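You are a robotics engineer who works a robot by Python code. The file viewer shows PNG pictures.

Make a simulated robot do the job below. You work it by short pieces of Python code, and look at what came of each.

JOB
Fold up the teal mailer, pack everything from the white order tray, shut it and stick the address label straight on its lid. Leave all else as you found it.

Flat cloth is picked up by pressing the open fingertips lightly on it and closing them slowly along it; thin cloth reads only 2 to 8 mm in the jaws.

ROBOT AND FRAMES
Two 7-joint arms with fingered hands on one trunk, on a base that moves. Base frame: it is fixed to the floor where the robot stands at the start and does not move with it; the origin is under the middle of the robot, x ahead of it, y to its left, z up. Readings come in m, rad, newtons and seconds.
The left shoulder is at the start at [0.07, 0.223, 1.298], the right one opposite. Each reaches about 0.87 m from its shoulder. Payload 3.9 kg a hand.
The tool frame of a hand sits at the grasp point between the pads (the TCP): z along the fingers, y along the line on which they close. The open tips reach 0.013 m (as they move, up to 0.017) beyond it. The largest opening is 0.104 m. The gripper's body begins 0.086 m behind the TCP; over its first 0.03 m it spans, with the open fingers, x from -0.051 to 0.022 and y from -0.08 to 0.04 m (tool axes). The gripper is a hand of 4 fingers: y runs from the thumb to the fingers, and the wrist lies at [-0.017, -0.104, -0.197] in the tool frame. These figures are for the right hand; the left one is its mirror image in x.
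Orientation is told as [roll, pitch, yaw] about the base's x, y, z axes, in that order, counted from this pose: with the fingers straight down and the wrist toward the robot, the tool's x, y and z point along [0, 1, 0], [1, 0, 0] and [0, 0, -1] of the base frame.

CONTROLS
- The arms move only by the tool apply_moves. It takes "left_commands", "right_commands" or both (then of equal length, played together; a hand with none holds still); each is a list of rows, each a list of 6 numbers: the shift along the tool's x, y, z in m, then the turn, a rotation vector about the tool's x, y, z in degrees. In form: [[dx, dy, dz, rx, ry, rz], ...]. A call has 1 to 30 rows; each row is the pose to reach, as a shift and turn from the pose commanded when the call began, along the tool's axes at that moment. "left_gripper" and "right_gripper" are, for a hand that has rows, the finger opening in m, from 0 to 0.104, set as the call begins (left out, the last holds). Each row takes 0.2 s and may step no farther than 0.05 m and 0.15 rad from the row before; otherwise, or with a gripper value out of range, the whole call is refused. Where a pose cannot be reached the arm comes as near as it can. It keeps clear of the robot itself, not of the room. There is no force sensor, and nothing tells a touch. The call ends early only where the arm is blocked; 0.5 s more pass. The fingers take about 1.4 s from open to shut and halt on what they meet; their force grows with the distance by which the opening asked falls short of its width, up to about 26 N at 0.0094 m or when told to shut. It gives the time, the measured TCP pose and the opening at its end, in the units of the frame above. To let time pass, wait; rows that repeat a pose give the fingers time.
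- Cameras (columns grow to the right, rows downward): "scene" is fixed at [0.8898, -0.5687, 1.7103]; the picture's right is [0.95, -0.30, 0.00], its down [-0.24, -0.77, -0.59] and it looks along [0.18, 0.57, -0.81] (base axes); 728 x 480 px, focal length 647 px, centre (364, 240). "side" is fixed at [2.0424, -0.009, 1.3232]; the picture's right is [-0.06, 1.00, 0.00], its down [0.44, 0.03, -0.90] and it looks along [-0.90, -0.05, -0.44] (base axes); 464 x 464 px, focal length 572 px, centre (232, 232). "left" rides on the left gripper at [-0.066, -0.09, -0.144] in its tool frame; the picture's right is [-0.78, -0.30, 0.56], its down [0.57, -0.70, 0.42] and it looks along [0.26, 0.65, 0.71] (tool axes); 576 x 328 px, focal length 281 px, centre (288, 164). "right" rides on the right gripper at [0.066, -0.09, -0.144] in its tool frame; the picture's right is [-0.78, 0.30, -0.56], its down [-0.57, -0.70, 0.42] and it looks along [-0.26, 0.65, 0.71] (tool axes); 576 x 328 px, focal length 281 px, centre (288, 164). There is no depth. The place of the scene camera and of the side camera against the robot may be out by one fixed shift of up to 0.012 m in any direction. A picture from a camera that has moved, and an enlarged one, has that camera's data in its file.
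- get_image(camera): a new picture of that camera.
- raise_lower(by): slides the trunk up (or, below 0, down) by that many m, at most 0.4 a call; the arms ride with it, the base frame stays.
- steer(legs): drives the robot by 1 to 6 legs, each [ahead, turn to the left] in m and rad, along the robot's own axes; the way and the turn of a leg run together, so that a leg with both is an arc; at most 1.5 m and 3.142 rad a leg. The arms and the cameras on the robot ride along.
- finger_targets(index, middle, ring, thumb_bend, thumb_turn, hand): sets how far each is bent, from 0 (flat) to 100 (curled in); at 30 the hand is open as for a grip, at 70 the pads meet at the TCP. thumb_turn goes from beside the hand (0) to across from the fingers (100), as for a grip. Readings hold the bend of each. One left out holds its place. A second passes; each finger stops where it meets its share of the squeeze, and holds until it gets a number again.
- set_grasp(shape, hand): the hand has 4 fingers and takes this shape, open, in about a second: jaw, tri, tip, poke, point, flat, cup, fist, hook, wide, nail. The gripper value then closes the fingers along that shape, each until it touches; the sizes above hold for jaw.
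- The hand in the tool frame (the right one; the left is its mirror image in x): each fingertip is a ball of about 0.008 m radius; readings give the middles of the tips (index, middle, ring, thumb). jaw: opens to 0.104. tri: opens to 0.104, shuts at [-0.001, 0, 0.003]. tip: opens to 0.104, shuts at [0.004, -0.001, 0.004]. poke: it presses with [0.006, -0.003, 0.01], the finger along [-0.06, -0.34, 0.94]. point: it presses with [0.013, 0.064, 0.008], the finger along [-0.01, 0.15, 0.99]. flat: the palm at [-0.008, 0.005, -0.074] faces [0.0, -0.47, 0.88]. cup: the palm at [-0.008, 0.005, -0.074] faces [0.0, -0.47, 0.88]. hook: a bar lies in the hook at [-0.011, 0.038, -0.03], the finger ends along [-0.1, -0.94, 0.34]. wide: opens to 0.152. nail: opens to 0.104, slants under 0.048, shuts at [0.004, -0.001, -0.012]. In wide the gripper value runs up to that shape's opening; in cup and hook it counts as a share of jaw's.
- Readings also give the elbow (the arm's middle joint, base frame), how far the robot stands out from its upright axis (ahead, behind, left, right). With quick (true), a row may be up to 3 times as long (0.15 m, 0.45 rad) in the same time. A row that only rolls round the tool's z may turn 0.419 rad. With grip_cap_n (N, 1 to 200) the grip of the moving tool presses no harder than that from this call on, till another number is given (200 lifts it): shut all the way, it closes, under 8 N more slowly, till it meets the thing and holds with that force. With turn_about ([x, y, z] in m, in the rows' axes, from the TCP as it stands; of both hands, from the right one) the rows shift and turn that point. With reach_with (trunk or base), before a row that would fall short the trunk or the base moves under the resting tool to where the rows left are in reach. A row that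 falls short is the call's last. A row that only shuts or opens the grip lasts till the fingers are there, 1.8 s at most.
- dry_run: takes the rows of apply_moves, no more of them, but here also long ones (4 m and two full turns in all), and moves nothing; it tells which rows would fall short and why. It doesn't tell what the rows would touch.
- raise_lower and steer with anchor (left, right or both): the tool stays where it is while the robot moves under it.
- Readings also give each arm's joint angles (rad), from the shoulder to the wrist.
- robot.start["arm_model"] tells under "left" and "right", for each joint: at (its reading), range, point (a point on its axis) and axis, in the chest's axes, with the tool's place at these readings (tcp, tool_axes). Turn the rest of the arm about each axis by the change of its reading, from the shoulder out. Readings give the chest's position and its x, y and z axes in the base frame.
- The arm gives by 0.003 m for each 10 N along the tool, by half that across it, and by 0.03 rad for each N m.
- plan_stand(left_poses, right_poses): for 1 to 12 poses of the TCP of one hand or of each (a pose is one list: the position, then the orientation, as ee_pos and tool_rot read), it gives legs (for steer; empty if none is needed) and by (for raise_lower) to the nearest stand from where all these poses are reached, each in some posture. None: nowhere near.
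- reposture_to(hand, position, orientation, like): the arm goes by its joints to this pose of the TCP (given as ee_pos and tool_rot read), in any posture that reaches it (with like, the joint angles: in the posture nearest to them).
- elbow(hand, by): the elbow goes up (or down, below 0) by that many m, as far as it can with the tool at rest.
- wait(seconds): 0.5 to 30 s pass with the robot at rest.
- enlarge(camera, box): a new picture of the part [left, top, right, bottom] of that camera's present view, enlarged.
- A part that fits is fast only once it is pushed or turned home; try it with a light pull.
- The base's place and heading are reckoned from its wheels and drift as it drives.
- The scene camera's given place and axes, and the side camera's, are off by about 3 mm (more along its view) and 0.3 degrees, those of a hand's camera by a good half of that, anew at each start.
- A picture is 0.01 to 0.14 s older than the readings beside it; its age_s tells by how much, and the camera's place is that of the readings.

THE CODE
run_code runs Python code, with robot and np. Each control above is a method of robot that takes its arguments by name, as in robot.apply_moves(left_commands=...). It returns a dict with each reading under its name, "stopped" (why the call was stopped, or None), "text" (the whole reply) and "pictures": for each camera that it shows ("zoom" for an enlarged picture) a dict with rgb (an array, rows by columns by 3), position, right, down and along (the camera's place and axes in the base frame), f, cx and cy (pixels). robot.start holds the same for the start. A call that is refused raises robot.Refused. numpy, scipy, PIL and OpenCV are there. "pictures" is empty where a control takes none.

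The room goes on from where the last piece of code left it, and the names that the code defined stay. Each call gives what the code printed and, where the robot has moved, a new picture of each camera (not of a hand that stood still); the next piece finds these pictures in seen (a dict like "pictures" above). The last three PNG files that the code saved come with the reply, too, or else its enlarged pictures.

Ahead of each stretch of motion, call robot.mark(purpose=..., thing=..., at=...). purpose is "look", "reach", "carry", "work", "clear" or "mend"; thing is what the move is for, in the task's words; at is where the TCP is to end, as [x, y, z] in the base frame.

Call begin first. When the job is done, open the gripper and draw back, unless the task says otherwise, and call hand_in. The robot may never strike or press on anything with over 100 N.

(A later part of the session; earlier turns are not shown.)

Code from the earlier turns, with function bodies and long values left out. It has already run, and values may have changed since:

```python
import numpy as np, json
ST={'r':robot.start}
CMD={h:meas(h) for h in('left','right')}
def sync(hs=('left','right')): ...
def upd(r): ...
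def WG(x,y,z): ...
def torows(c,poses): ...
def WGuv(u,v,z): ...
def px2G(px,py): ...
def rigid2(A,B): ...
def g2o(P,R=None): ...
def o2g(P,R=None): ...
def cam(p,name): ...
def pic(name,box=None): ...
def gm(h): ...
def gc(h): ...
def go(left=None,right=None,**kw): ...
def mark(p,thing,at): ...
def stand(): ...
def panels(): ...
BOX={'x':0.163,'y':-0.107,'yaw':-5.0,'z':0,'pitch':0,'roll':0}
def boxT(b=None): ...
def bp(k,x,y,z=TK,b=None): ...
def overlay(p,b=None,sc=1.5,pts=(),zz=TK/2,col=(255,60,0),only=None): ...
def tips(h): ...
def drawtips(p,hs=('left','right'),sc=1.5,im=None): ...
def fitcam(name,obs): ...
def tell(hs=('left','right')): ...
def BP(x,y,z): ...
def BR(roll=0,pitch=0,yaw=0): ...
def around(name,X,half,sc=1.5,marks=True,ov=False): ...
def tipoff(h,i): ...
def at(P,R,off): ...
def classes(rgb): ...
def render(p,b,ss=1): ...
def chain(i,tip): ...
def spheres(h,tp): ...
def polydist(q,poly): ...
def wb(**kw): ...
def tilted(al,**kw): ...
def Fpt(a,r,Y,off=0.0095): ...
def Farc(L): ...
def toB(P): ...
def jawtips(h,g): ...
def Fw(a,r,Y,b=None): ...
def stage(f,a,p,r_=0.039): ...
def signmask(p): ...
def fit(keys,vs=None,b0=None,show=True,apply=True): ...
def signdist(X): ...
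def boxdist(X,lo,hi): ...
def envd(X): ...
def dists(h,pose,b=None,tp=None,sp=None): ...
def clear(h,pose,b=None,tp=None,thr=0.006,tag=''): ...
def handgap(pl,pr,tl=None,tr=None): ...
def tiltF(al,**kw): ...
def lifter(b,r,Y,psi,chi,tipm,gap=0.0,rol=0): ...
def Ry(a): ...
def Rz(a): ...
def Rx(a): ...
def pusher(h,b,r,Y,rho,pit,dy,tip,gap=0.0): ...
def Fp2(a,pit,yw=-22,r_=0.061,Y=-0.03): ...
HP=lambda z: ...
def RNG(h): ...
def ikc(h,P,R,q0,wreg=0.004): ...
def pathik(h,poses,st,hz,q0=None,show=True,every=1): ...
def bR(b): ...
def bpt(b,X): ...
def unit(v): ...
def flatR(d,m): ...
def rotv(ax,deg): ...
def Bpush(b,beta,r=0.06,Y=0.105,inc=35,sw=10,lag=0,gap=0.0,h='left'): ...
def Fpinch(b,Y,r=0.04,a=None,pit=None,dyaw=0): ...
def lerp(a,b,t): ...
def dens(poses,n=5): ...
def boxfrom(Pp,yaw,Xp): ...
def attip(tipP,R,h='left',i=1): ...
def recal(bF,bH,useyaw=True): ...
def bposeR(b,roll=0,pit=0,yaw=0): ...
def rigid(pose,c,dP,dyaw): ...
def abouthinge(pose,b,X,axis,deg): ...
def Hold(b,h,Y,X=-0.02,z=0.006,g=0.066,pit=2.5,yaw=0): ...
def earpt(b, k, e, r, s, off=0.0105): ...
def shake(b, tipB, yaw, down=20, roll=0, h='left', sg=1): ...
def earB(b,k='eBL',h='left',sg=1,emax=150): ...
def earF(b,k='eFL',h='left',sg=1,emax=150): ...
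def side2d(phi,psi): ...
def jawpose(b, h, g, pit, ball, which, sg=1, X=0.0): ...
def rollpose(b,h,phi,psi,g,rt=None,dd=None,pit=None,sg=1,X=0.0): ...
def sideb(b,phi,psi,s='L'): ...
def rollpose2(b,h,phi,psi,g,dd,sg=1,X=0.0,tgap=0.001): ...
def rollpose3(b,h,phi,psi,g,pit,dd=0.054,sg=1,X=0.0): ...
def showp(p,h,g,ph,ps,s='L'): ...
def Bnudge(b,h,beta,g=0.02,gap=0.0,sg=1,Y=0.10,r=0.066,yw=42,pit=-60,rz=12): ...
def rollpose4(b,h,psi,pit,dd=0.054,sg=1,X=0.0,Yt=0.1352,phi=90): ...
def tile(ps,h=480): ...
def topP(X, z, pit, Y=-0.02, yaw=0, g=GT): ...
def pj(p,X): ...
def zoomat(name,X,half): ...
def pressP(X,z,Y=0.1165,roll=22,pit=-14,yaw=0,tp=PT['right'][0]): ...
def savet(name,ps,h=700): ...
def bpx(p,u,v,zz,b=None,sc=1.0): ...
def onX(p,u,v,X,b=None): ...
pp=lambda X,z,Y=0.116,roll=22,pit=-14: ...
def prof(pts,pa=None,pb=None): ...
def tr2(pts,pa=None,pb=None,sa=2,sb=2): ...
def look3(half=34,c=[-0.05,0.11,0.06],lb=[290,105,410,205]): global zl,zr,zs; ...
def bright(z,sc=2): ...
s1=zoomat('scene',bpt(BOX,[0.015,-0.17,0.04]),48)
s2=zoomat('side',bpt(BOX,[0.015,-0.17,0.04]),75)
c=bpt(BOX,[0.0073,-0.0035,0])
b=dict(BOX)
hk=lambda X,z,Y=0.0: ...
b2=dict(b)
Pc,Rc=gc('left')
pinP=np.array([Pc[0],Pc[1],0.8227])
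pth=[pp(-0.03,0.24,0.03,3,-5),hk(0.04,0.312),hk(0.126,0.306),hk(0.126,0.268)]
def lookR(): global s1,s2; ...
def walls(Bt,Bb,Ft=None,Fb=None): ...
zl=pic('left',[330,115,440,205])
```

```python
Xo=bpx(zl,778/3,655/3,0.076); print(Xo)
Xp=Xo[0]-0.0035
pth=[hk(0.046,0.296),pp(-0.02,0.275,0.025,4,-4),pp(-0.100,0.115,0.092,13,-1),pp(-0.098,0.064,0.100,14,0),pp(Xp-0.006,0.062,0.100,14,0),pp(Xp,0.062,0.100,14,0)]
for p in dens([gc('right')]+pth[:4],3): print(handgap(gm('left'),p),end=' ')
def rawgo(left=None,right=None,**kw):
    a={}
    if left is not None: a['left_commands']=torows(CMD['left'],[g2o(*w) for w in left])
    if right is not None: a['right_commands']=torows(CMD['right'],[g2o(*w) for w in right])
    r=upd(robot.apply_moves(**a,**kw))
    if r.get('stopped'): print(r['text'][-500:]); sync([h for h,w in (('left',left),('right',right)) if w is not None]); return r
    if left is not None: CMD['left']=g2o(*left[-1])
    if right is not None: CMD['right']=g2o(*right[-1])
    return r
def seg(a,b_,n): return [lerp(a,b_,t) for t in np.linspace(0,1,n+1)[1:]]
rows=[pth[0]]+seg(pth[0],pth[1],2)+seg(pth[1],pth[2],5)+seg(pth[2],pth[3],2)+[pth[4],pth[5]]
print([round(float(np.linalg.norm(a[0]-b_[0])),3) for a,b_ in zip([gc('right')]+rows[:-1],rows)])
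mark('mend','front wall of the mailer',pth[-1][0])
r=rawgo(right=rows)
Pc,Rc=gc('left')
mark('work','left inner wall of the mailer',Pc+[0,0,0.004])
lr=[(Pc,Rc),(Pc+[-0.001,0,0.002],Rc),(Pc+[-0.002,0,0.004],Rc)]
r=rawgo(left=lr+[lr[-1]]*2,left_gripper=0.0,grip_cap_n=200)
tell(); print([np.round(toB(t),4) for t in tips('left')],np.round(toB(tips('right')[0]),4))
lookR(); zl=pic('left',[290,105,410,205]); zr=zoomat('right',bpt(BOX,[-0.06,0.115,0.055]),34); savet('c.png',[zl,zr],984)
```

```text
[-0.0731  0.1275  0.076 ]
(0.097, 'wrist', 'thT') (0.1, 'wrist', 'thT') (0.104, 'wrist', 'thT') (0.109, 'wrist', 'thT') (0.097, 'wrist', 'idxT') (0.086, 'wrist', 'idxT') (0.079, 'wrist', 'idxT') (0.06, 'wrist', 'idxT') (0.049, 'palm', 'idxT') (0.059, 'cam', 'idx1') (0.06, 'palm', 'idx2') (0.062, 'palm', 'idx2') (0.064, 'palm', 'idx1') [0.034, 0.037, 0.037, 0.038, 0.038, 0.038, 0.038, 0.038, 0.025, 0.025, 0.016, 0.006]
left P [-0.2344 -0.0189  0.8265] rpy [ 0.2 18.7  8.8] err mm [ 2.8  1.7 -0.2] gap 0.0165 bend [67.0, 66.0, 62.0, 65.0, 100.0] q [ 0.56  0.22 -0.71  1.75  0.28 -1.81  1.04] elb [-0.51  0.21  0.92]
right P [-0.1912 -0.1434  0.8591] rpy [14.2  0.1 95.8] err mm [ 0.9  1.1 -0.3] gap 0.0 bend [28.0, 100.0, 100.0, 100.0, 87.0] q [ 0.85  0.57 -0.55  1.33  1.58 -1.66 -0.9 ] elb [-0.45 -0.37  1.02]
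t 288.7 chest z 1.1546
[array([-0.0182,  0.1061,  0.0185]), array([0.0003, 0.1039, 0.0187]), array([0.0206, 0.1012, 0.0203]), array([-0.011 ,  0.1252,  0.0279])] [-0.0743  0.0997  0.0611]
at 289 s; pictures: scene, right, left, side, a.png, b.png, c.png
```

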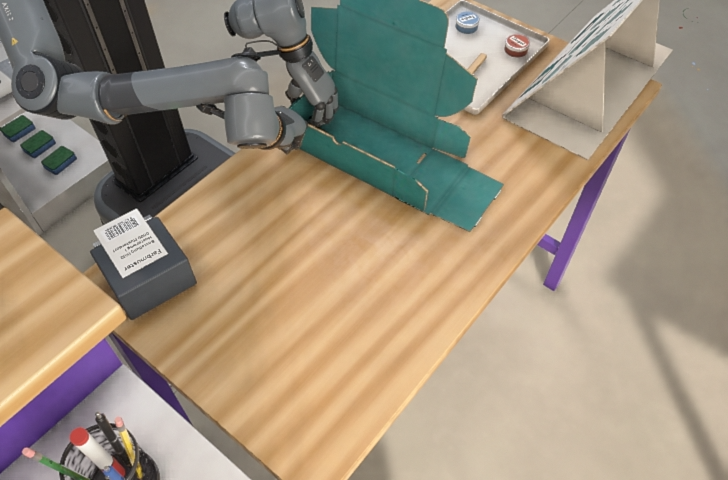

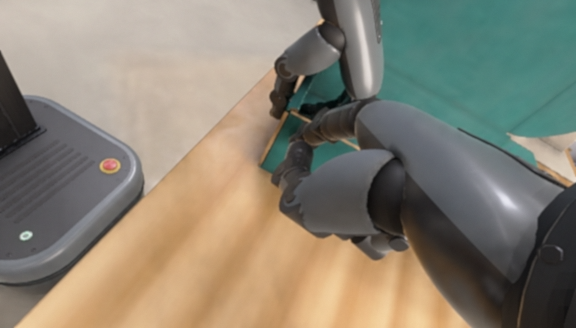

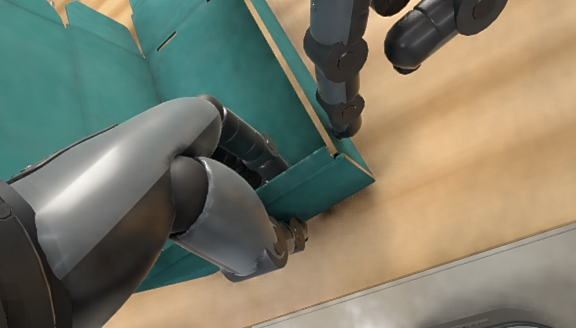

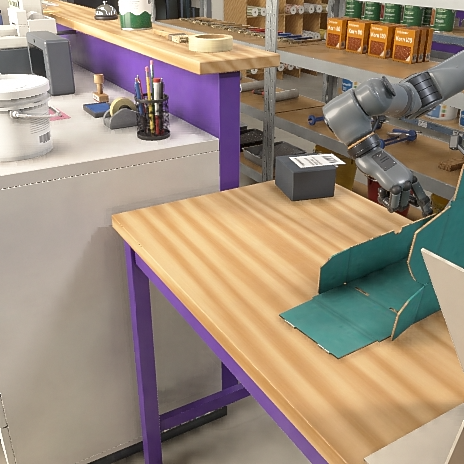

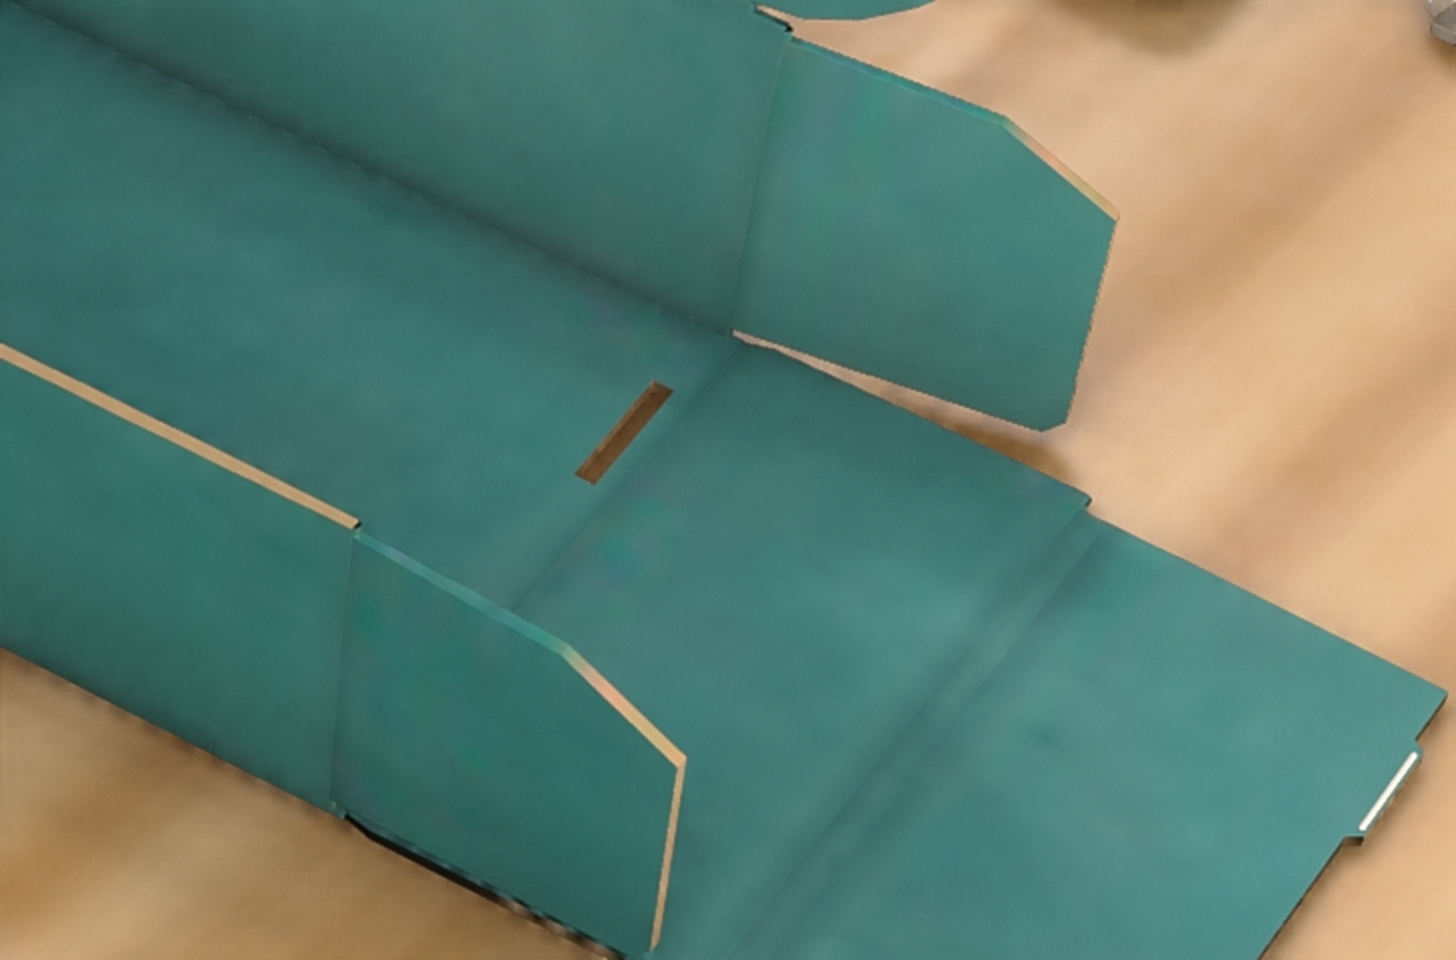

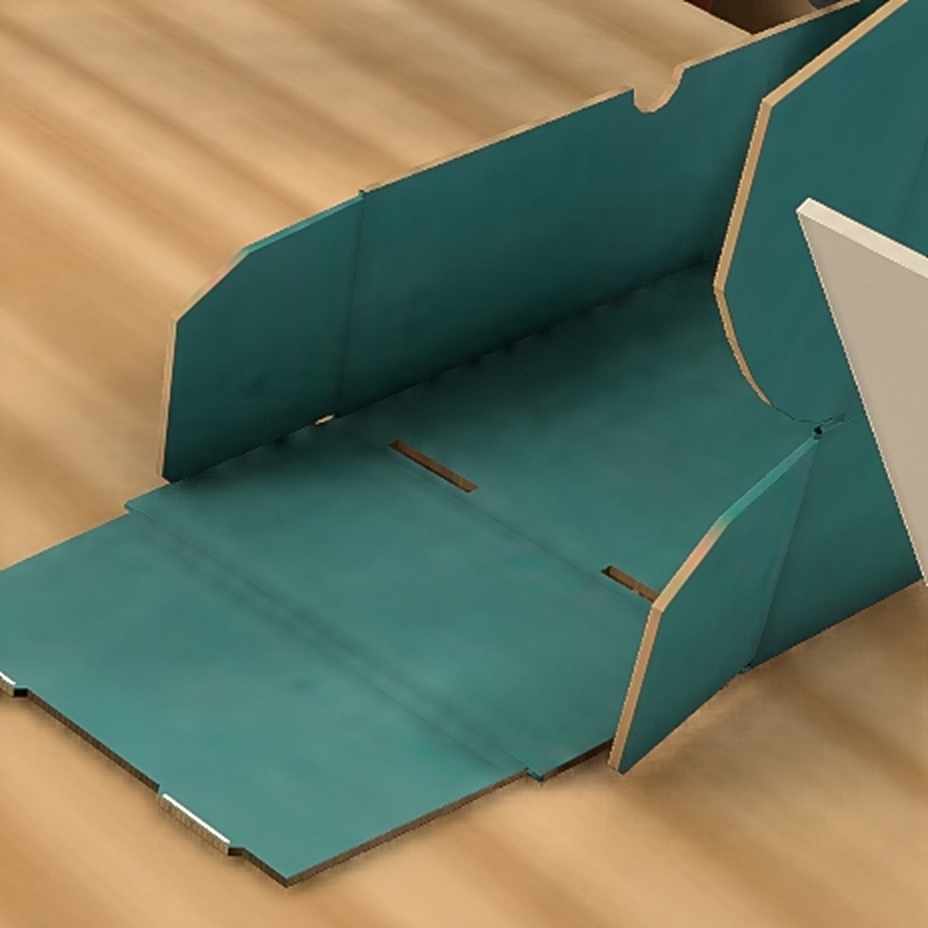

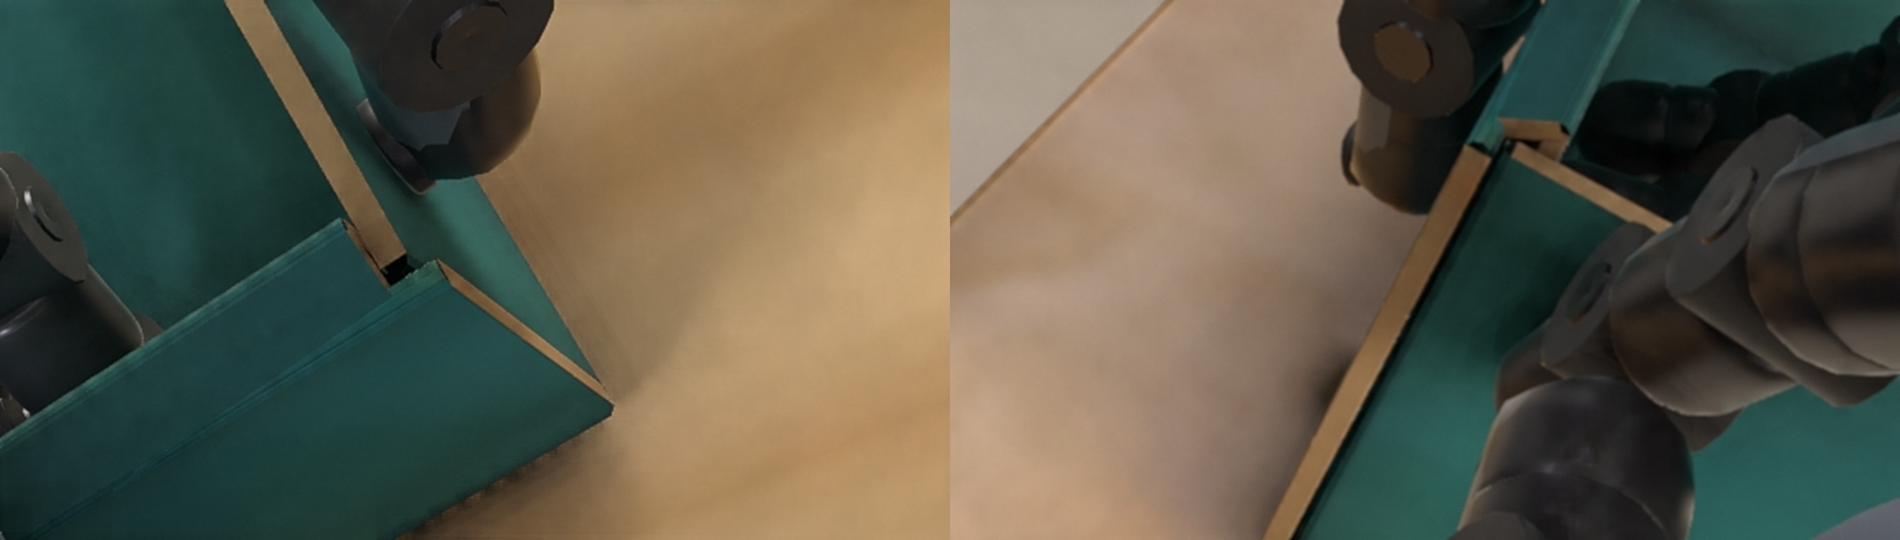

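```python
walls(((1115,222),(653,608)),((1066,424),(609,764)),((677,766),(170,320)),((650,950),(158,469)))
o2=tr2(dict(Ftop=((352,527),(358,191)),Btop=((788,27),(818,429)),Bbot=((732,331),(752,664)),ocB=((1090,499),(538,777)),slot=((575,474),(611,566))))
f=984/540
o=prof(dict(Fout=((406*f,255*f),((1510-950)*f,157*f)),Oout=((452*f,287*f),((1465-950)*f,144*f)),Sout=((392*f,296*f),((1498-950)*f,118*f)),Sin=((350*f,230*f),((1558-950)*f,121*f)),Itop=((340*f,218*f),((1568-950)*f,135*f))))
```

```text
BtipTop [ 0.0922 -0.2003  0.056 ] 0.0002
BtipBot [ 0.0862 -0.1999  0.0073] 0.0004
FtipTop [-0.07   -0.2     0.0587] 0.0003
FtipBot [-0.0717 -0.1991  0.0104] 0.0005
B 82.99792344809771
F 91.96338769090649
Ftop [-0.0685 -0.1323  0.0778] 0.0004
Btop [ 0.084  -0.1334  0.077 ] 0.0001
Bbot [ 0.0764 -0.1326  0.0033] 0.0003
ocB [ 0.0755 -0.2116  0.0024] 0.0001
slot [ 0.0263 -0.1267  0.0039] 0.0
Fout [-0.0647  0.1136  0.077 ] 0.001
Oout [-0.0665  0.1179  0.0774] 0.0011
Sout [-0.0623  0.1163  0.0785] 0.0011
Sin [-0.0626  0.1111  0.0817] 0.001
Itop [-0.0623  0.1095  0.0806] 0.0008
spine tilt 31.87782811429486 Itop-Oout z 0.003217241302361673
F 91.4500209559804
at 289 s; pictures: none, as the robot has not moved
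```

```python
c=bpt(BOX,[0.0055,-0.0085,0]); BOX.update(x=c[0],y=c[1],yaw=BOX['yaw']-0.6,F=91.4,B=83.5)
fit(['lid','tuck','dL','dR'],show=False); b=dict(BOX)
top=toB(bp('tuck',0.0723+0.0753+0.141+0.068,0.04,0.0015,b)); print(np.round(top,4))
pth=[pp(-0.090,0.066,0.107,14,0),pp(-0.088,0.115,0.095,12,-1),pp(-0.04,0.25,0.04,4,-4),hk(0.04,0.312,0.04),hk(top[0]+0.02,0.306,0.04),hk(top[0]+0.02,0.268,0.04),hk(0.043,0.260,0.04)]
for p in dens([gc('right')]+pth,2):
    print(np.round(p[0],3),handgap(gm('left'),p),end=' '); clear('right',p,b,thr=0.004)
b2=dict(b); b2.update(B=91.5,lid=9,tuck=2); _=clear('left',gm('left'),b2,thr=0.008)
```

```text
fit {'lid': 0.4667, 'tuck': -2.1772, 'dL': -14.3085, 'dR': -0.3352} cost 1525 -> 1388
[0.1054 0.04   0.2838]
[-0.192 -0.145  0.859] (0.044, 'idx1', 'idx2')  right F/idx2:3 F/idx3:3 F/idxT:2
[-0.192 -0.148  0.861] (0.047, 'idx1', 'idx2')  right 
[-0.192 -0.151  0.863] (0.05, 'idx1', 'idx2')  right 
[-0.186 -0.15   0.888] (0.044, 'palm', 'idx2')  right 
[-0.18  -0.148  0.912] (0.04, 'palm', 'idxT')  right 
[-0.154 -0.122  0.978] (0.048, 'palm', 'idxT')  right 
[-0.129 -0.096  1.045] (0.071, 'wrist', 'idxT')  right 
[-0.132 -0.056  1.076] (0.071, 'wrist', 'idxT')  right 
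[-0.136 -0.016  1.107] (0.09, 'wrist', 'idxT')  right 
[-0.14   0.027  1.104] (0.097, 'wrist', 'thT')  right 
[-0.143  0.069  1.101] (0.11, 'wrist', 'th2')  right 
[-0.143  0.069  1.082] (0.101, 'wrist', 'th2')  right 
[-0.143  0.069  1.063] (0.092, 'wrist', 'th1')  right 
[-0.14   0.028  1.059] (0.076, 'wrist', 'th2')  right 
[-0.136 -0.013  1.055] (0.067, 'wrist', 'thT')  right 
 left base/idxT:7 base/midT:8 eFL/idx3:5 eFL/idxT:-2 eFL/mid3:7 eFL/midT:-0 eFL/th1:4 eFL/th2:-0 eFL/th3:1 eFL/thT:2 eBL/midT:5 eBL/ringT:2 oL/idx3:5 oL/idxT:-2 oL/mid3:7 oL/midT:-0 oL/ringT:2 oL/th1:-2 oL/th2:-1 oL/th3:1 oL/thT:2 sL/th1:-2 sL/th2:-0 iL/idx2:-8 iL/idx3:-8 iL/idxT:4 iL/mid2:-6 iL/mid3:-6 iL/midT:3 iL/ring2:-4 iL/ring3:-7 iL/ringT:-0 iL/th1:4 iL/th2:6
at 289 s; pictures: 687_zoom.png, 688_zoom.png
```

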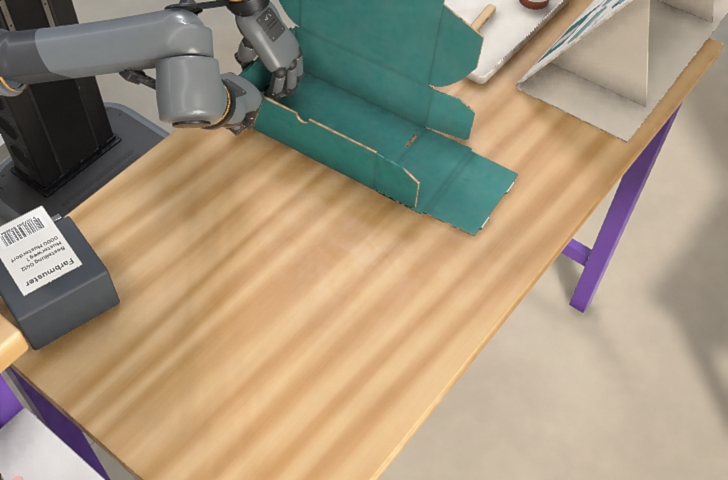

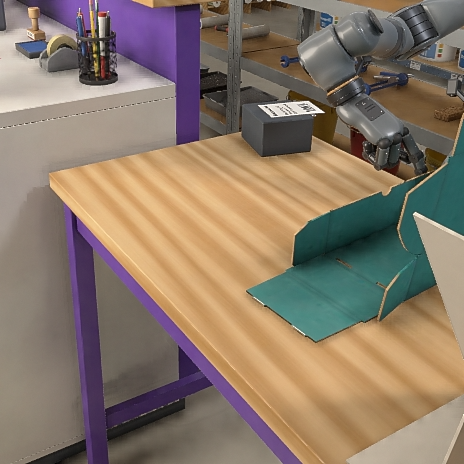

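```python
BOX['dL']=0
mark('mend','back wall of the mailer',pth[-1][0])
r=go(right=pth[:-1],step=0.035)
r=go(right=[pth[-1]],step=0.016)
Pc,Rc=gc('left')
t0=ST['r']['time']
r=rawgo(left=[(Pc+[0,0,-0.001],Rc)],left_gripper=0.027); t1=r['time']; g1=r['left_finger_gap']
r=rawgo(left=[(Pc,Rc)],left_gripper=0.0)
print(t0,t1,g1,r['time'])
tell(); print([np.round(toB(t),4) for t in tips('left')],np.round(toB(tips('right')[0]),4))
lookR(); zl=pic('left',[290,105,410,205]); savet('c.png',[zl],984)
```

```text
293.7 295.2 0.026 295.9
left P [-0.2355 -0.0185  0.8265] rpy [ 0.2 18.9  8.6] err mm [ 1.7  2.1 -0.2] gap 0.0238 bend [61.0, 60.0, 60.0, 63.0, 100.0] q [ 0.56  0.22 -0.71  1.75  0.28 -1.81  1.03] elb [-0.51  0.21  0.92]
right P [-0.1355 -0.01    1.0556] rpy [ 0.  -4.5 95.1] err mm [0.5 2.7 0.6] gap 0.0959 bend [29.0, 100.0, 100.0, 100.0, 87.0] q [ 1.25  0.42 -0.52  1.25  1.56 -1.59 -0.73] elb [-0.39 -0.3   1.11]
t 295.9 chest z 1.155
[array([-0.0247,  0.1079,  0.0158]), array([-0.0051,  0.1087,  0.0165]), array([0.0146, 0.1098, 0.0192]), array([-0.0187,  0.1399,  0.0287])] [0.045  0.0403 0.2604]
at 296 s; pictures: scene, right, left, side, a.png, b.png, c.png
```

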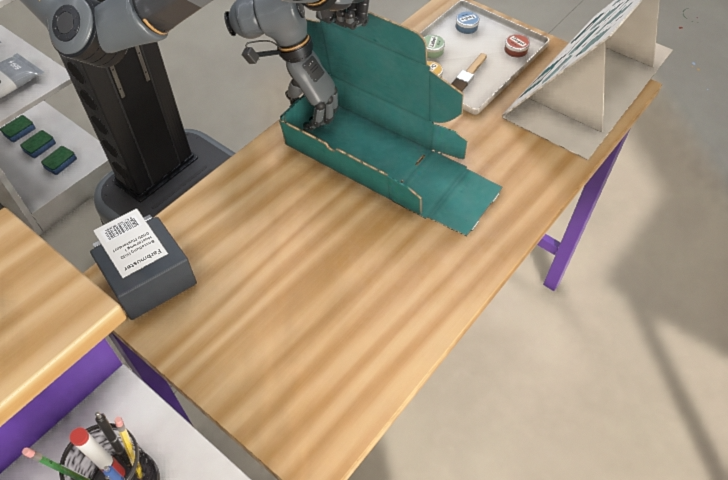

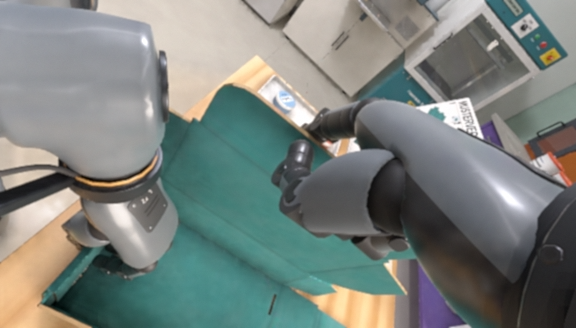

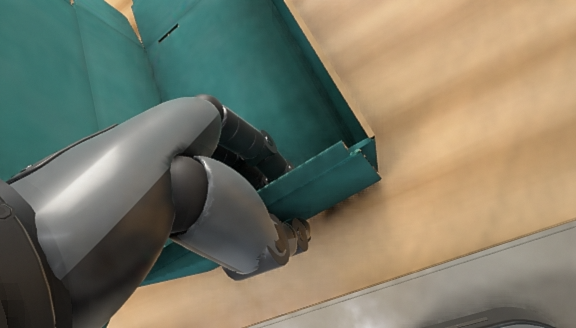

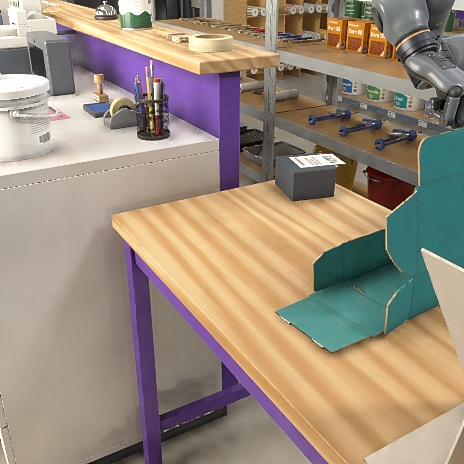

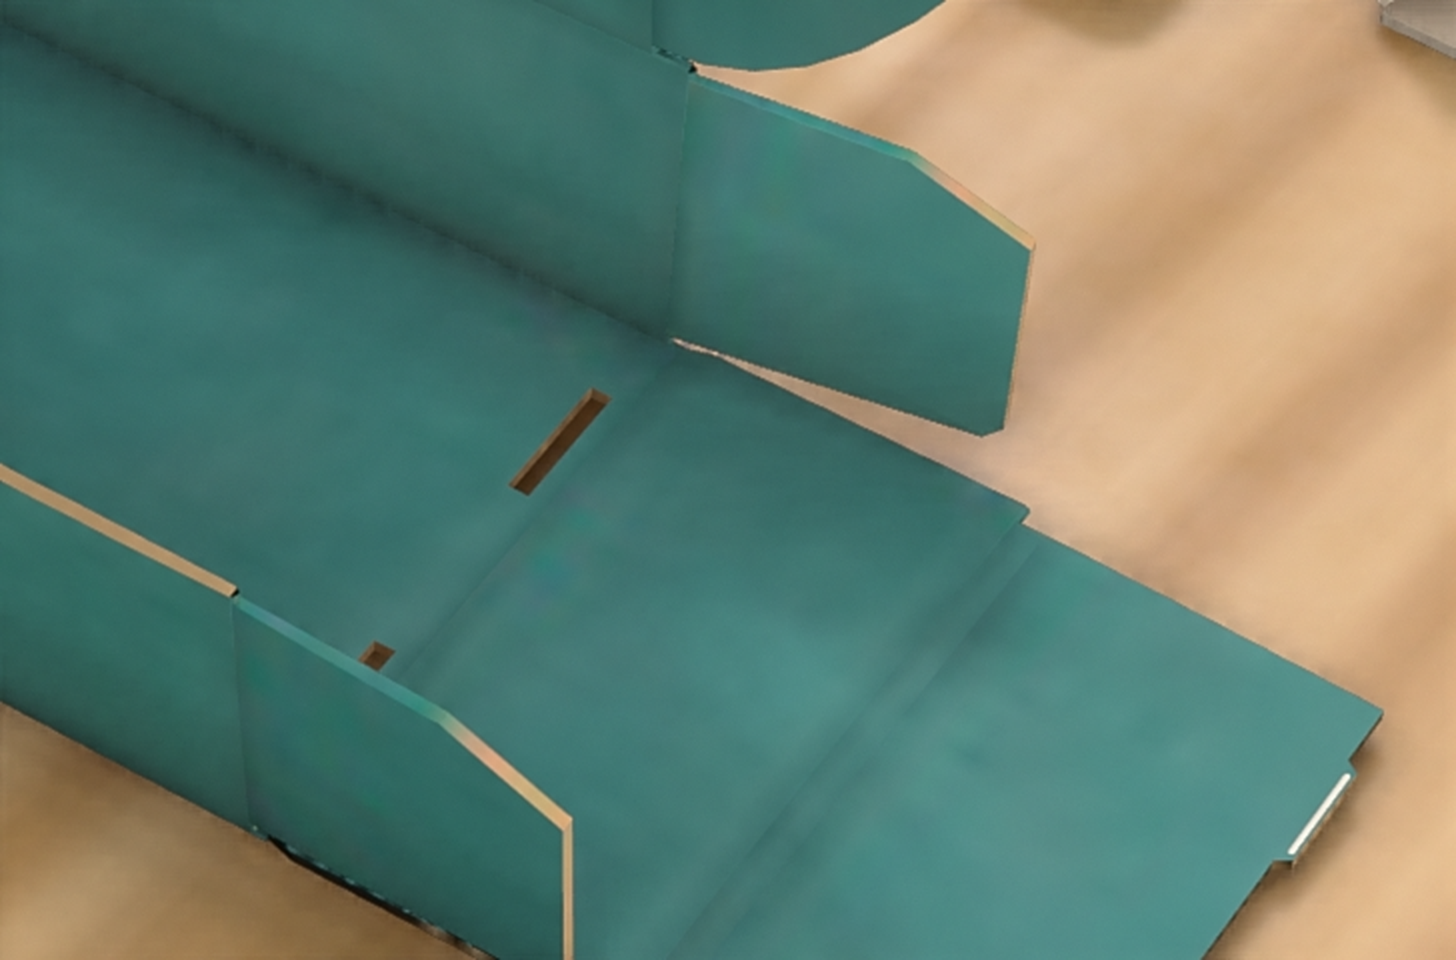

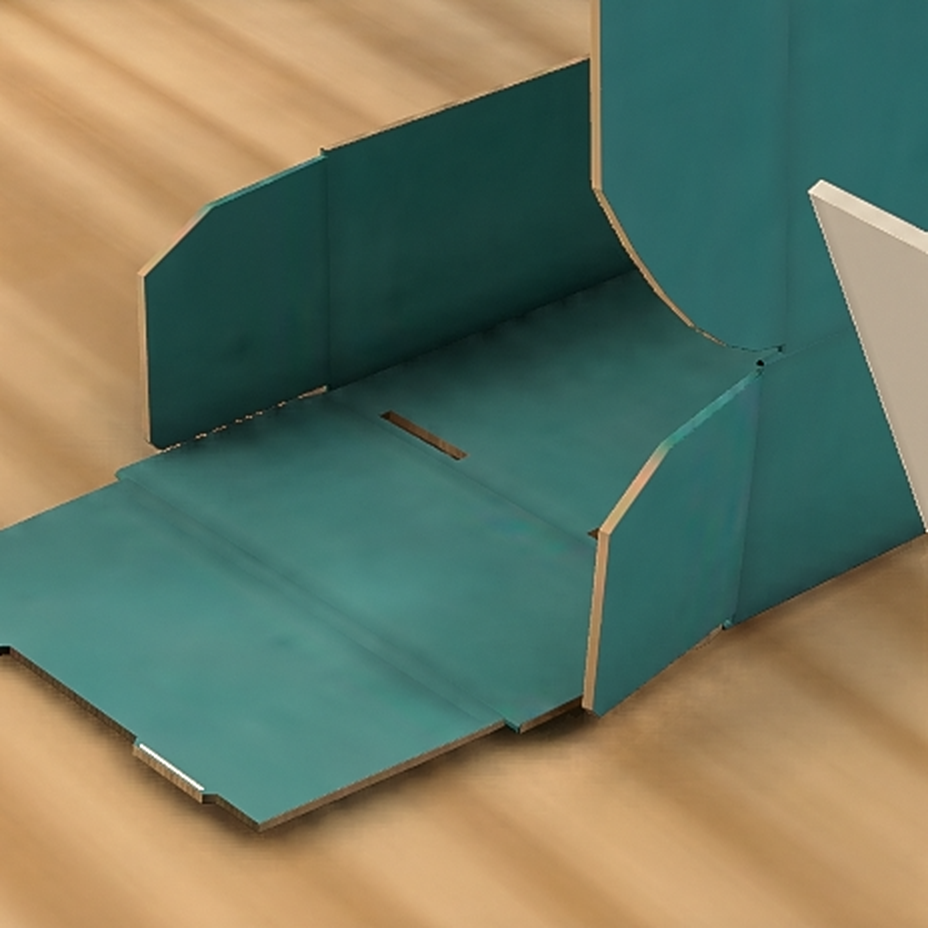

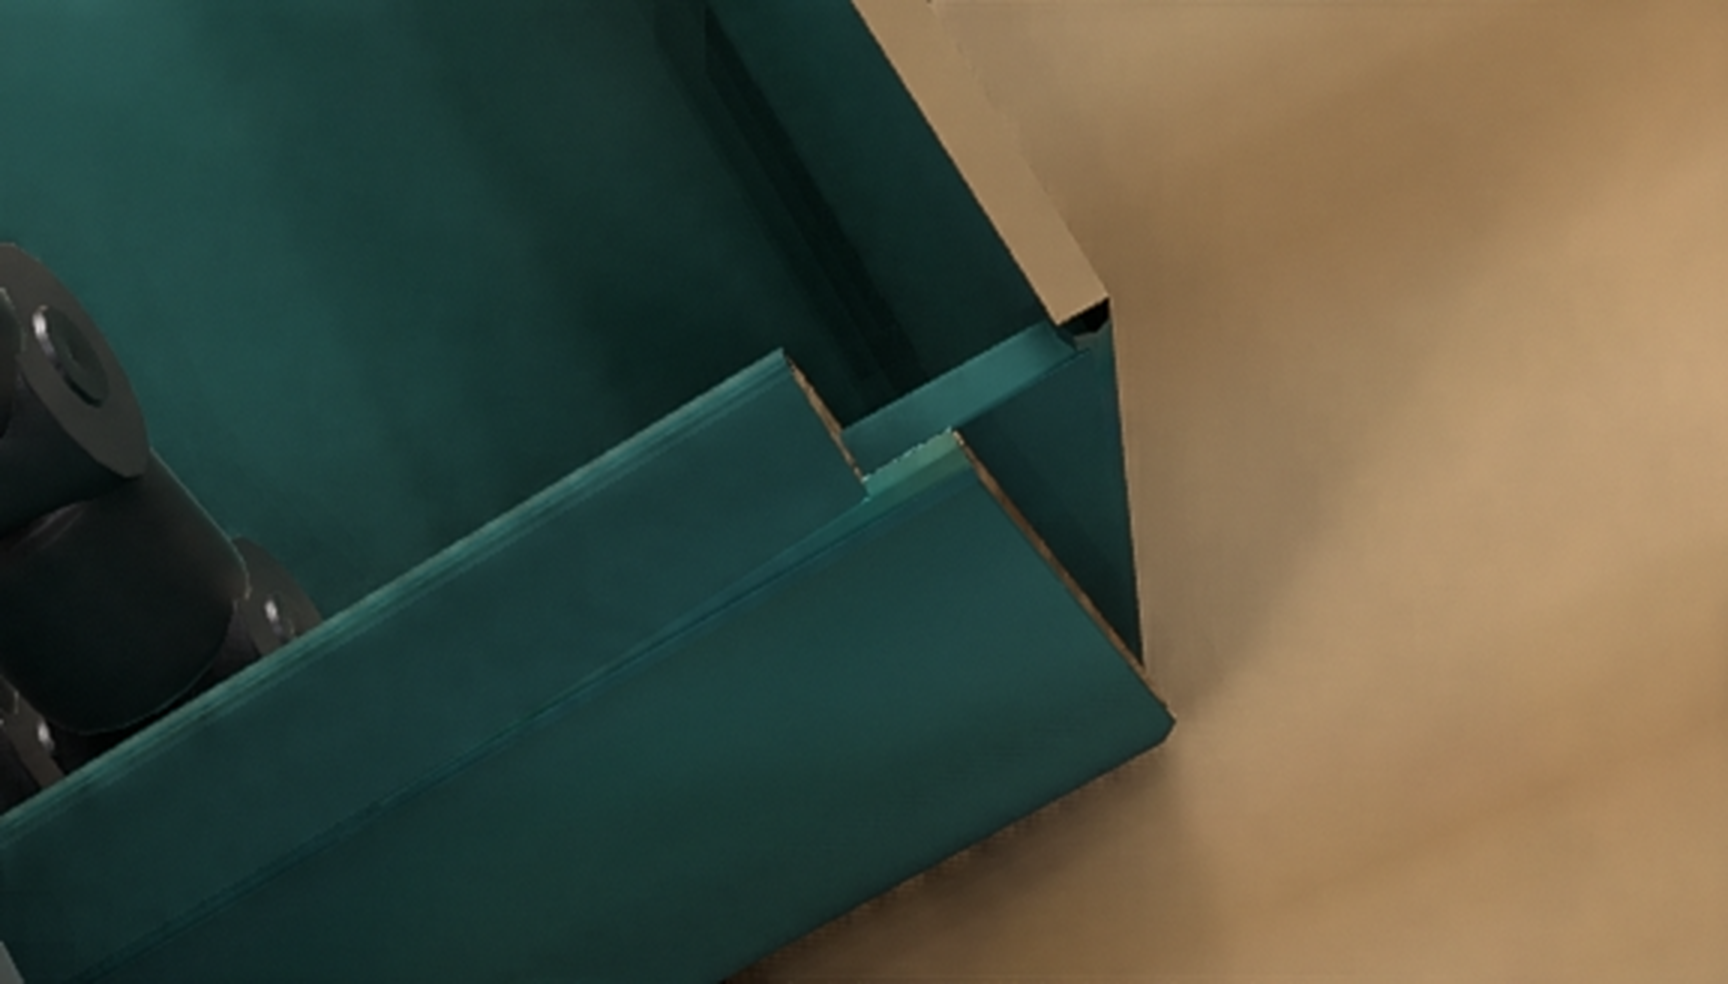

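```python
Pc,Rc=gc('left')
mark('work','left inner wall of the mailer',Pc+[0,0,-0.004])
r=rawgo(left=[(Pc+[0,0,-0.002],Rc),(Pc+[0,0,-0.004],Rc),(Pc+[0,0,-0.004],Rc)],left_gripper=0.0,grip_cap_n=15)
tell(); print([np.round(toB(t),4) for t in tips('left')])
lookR(); zl=pic('left',[290,105,410,205]); savet('c.png',[zl],984)
```

```text
left P [-0.2333 -0.0188  0.8241] rpy [ 0.1 18.7  8.6] err mm [3.8 1.7 1.4] gap 0.016 bend [67.0, 64.0, 64.0, 65.0, 100.0] q [ 0.55  0.22 -0.71  1.75  0.28 -1.8   1.03] elb [-0.51  0.21  0.92]
right P [-0.1359 -0.0097  1.0557] rpy [ 0.1 -4.5 95.2] err mm [0.1 3.  0.7] gap 0.0001 bend [29.0, 100.0, 100.0, 100.0, 87.0] q [ 1.25  0.42 -0.52  1.25  1.56 -1.59 -0.73] elb [-0.39 -0.3   1.11]
t 297.2 chest z 1.155
[array([-0.0246,  0.1119,  0.0156]), array([-0.0059,  0.1115,  0.015 ]), array([0.0135, 0.1112, 0.0177]), array([-0.0186,  0.1324,  0.0244])]
at 297 s; pictures: scene, right, left, side, a.png, b.png, c.png
```

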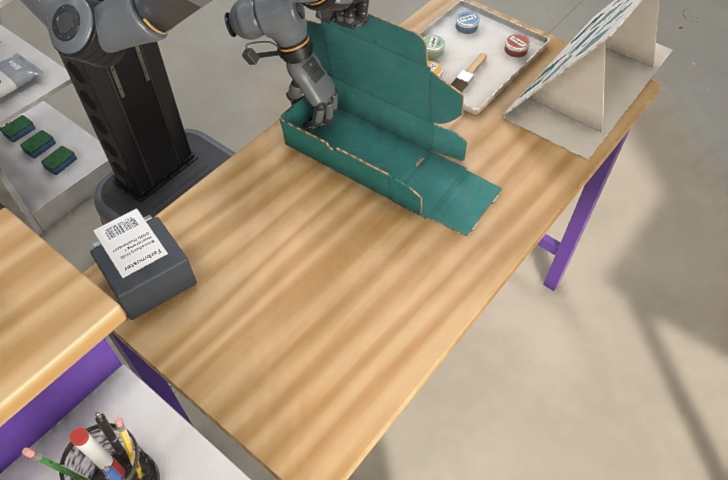

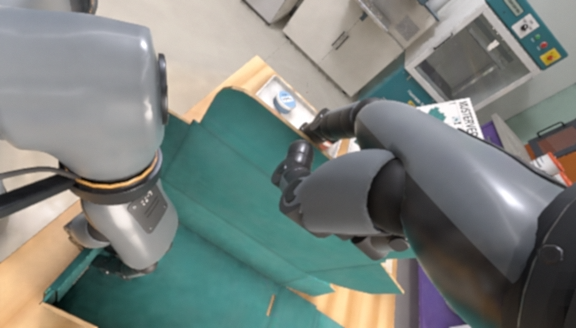

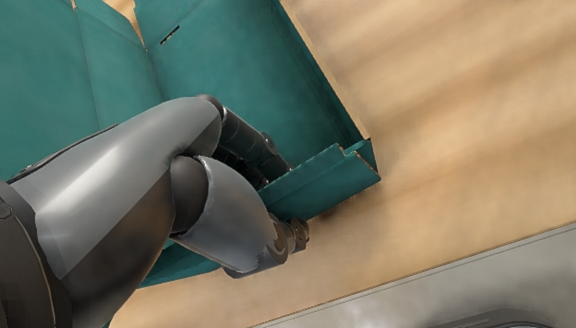

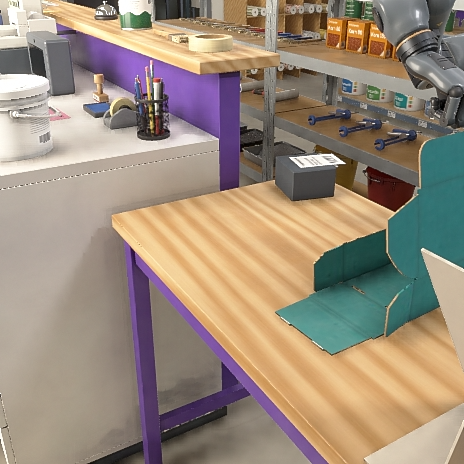

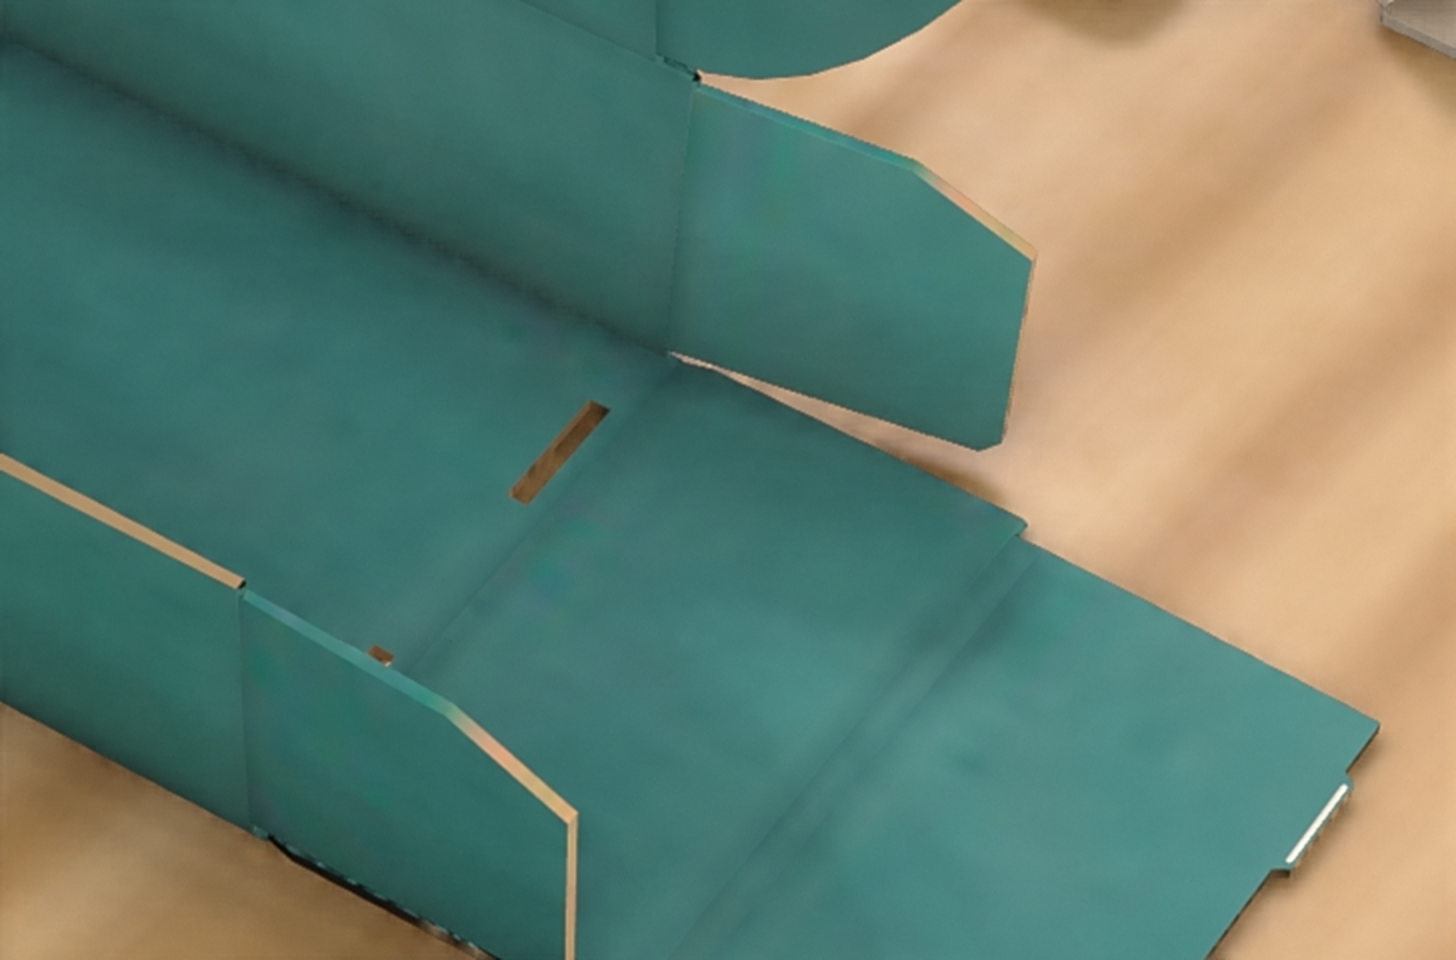

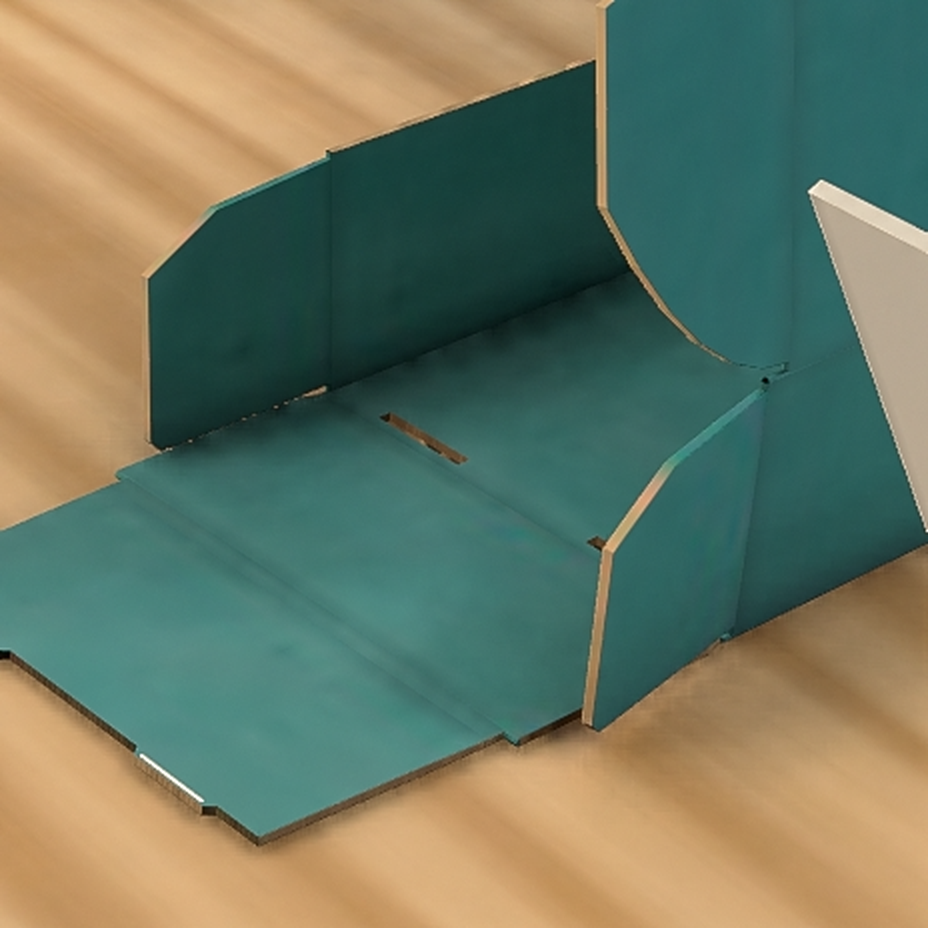

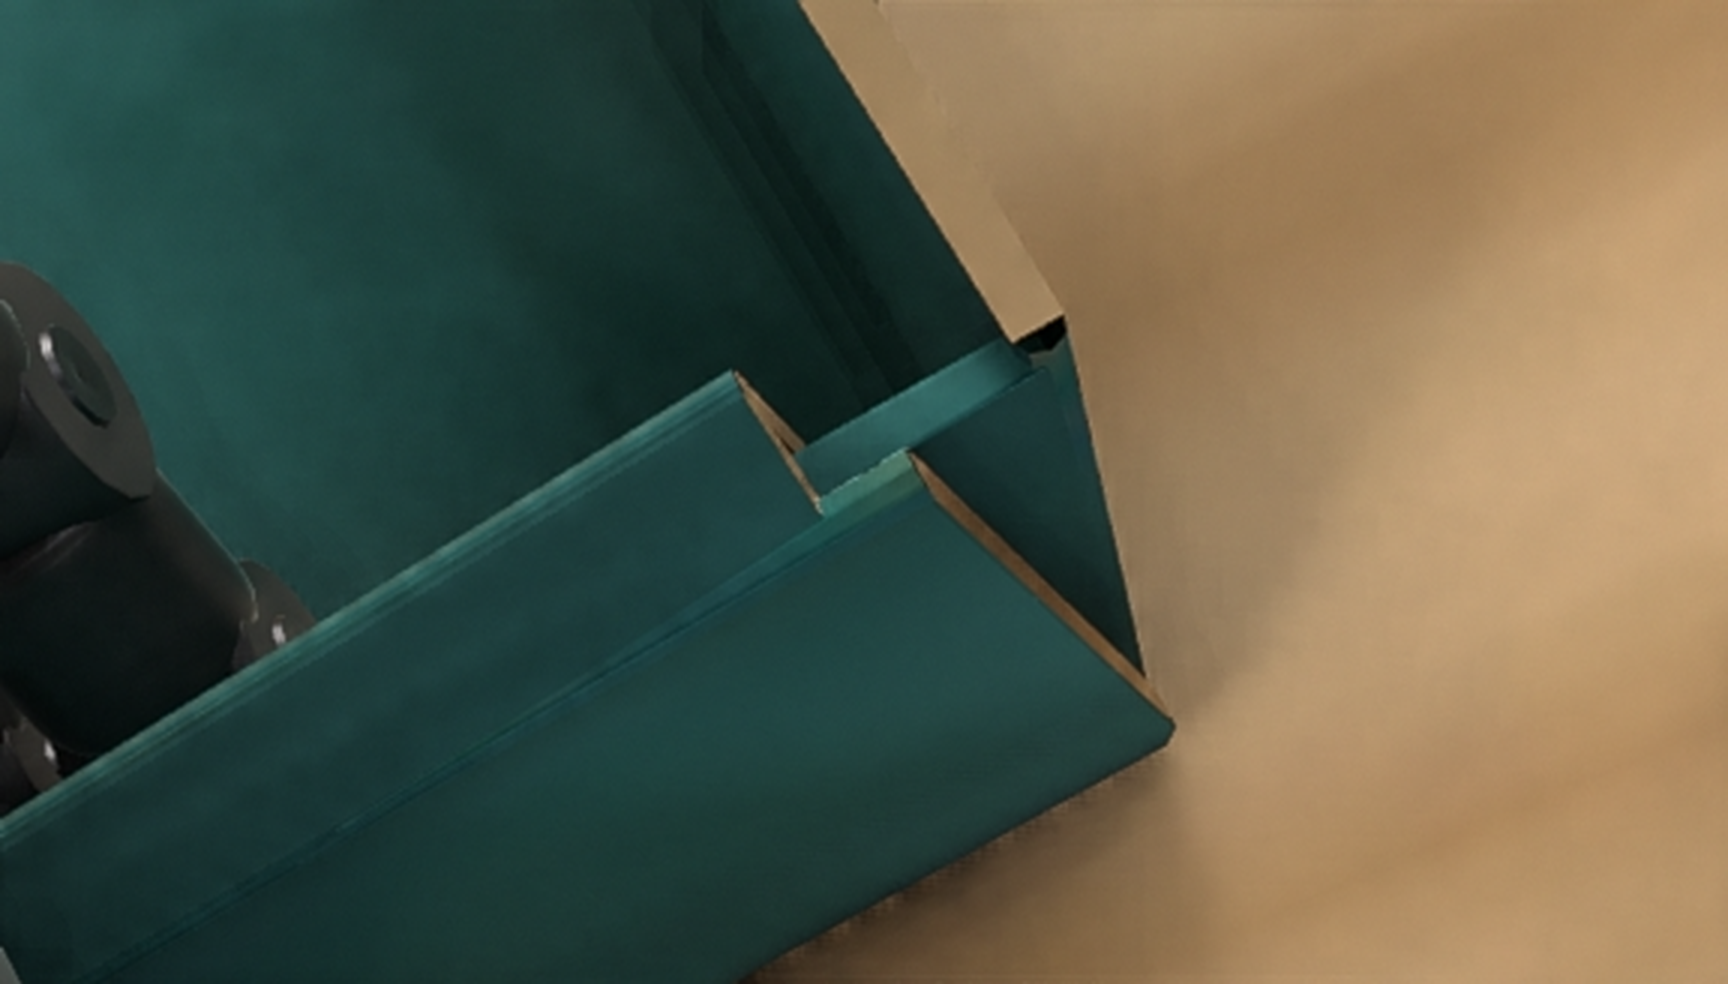

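```python
walls(((1031,261),(602,548)),((1001,442),(582,720)),((567,823),(141,277)),((566,975),(145,440)))
o2=tr2(dict(Ftop=((237,588),(326,152)),Btop=((696,76),(765,380)),Bbot=((670,352),(735,634))))
Xo=bpx(zl,940/3,502/3,0.0765); Xf_=bpx(zl,1064/3,316/3,0.076); print(Xo,Xf_,bpx(zl,800/3,0,0.076),bpx(zl,1010/3,342/3,0.076))
```

```text
BtipTop [ 0.0711 -0.193   0.0588] 0.0
BtipBot [ 0.0723 -0.1928  0.0097] 0.0001
FtipTop [-0.0913 -0.1909  0.0575] 0.0002
FtipBot [-0.085  -0.1908  0.009 ] 0.0003
B 91.41177018122323
F 82.60596532874118
Ftop [-0.0912 -0.123   0.0758] 0.0002
Btop [ 0.0615 -0.1256  0.0773] 0.0
Bbot [ 0.0643 -0.1252  0.0029] 0.0005
[-0.0771  0.1275  0.0765] [-0.0851  0.1233  0.076 ] [-0.0831  0.1047  0.076 ] [-0.0828  0.1231  0.076 ]
at 297 s; pictures: none, as the robot has not moved
```

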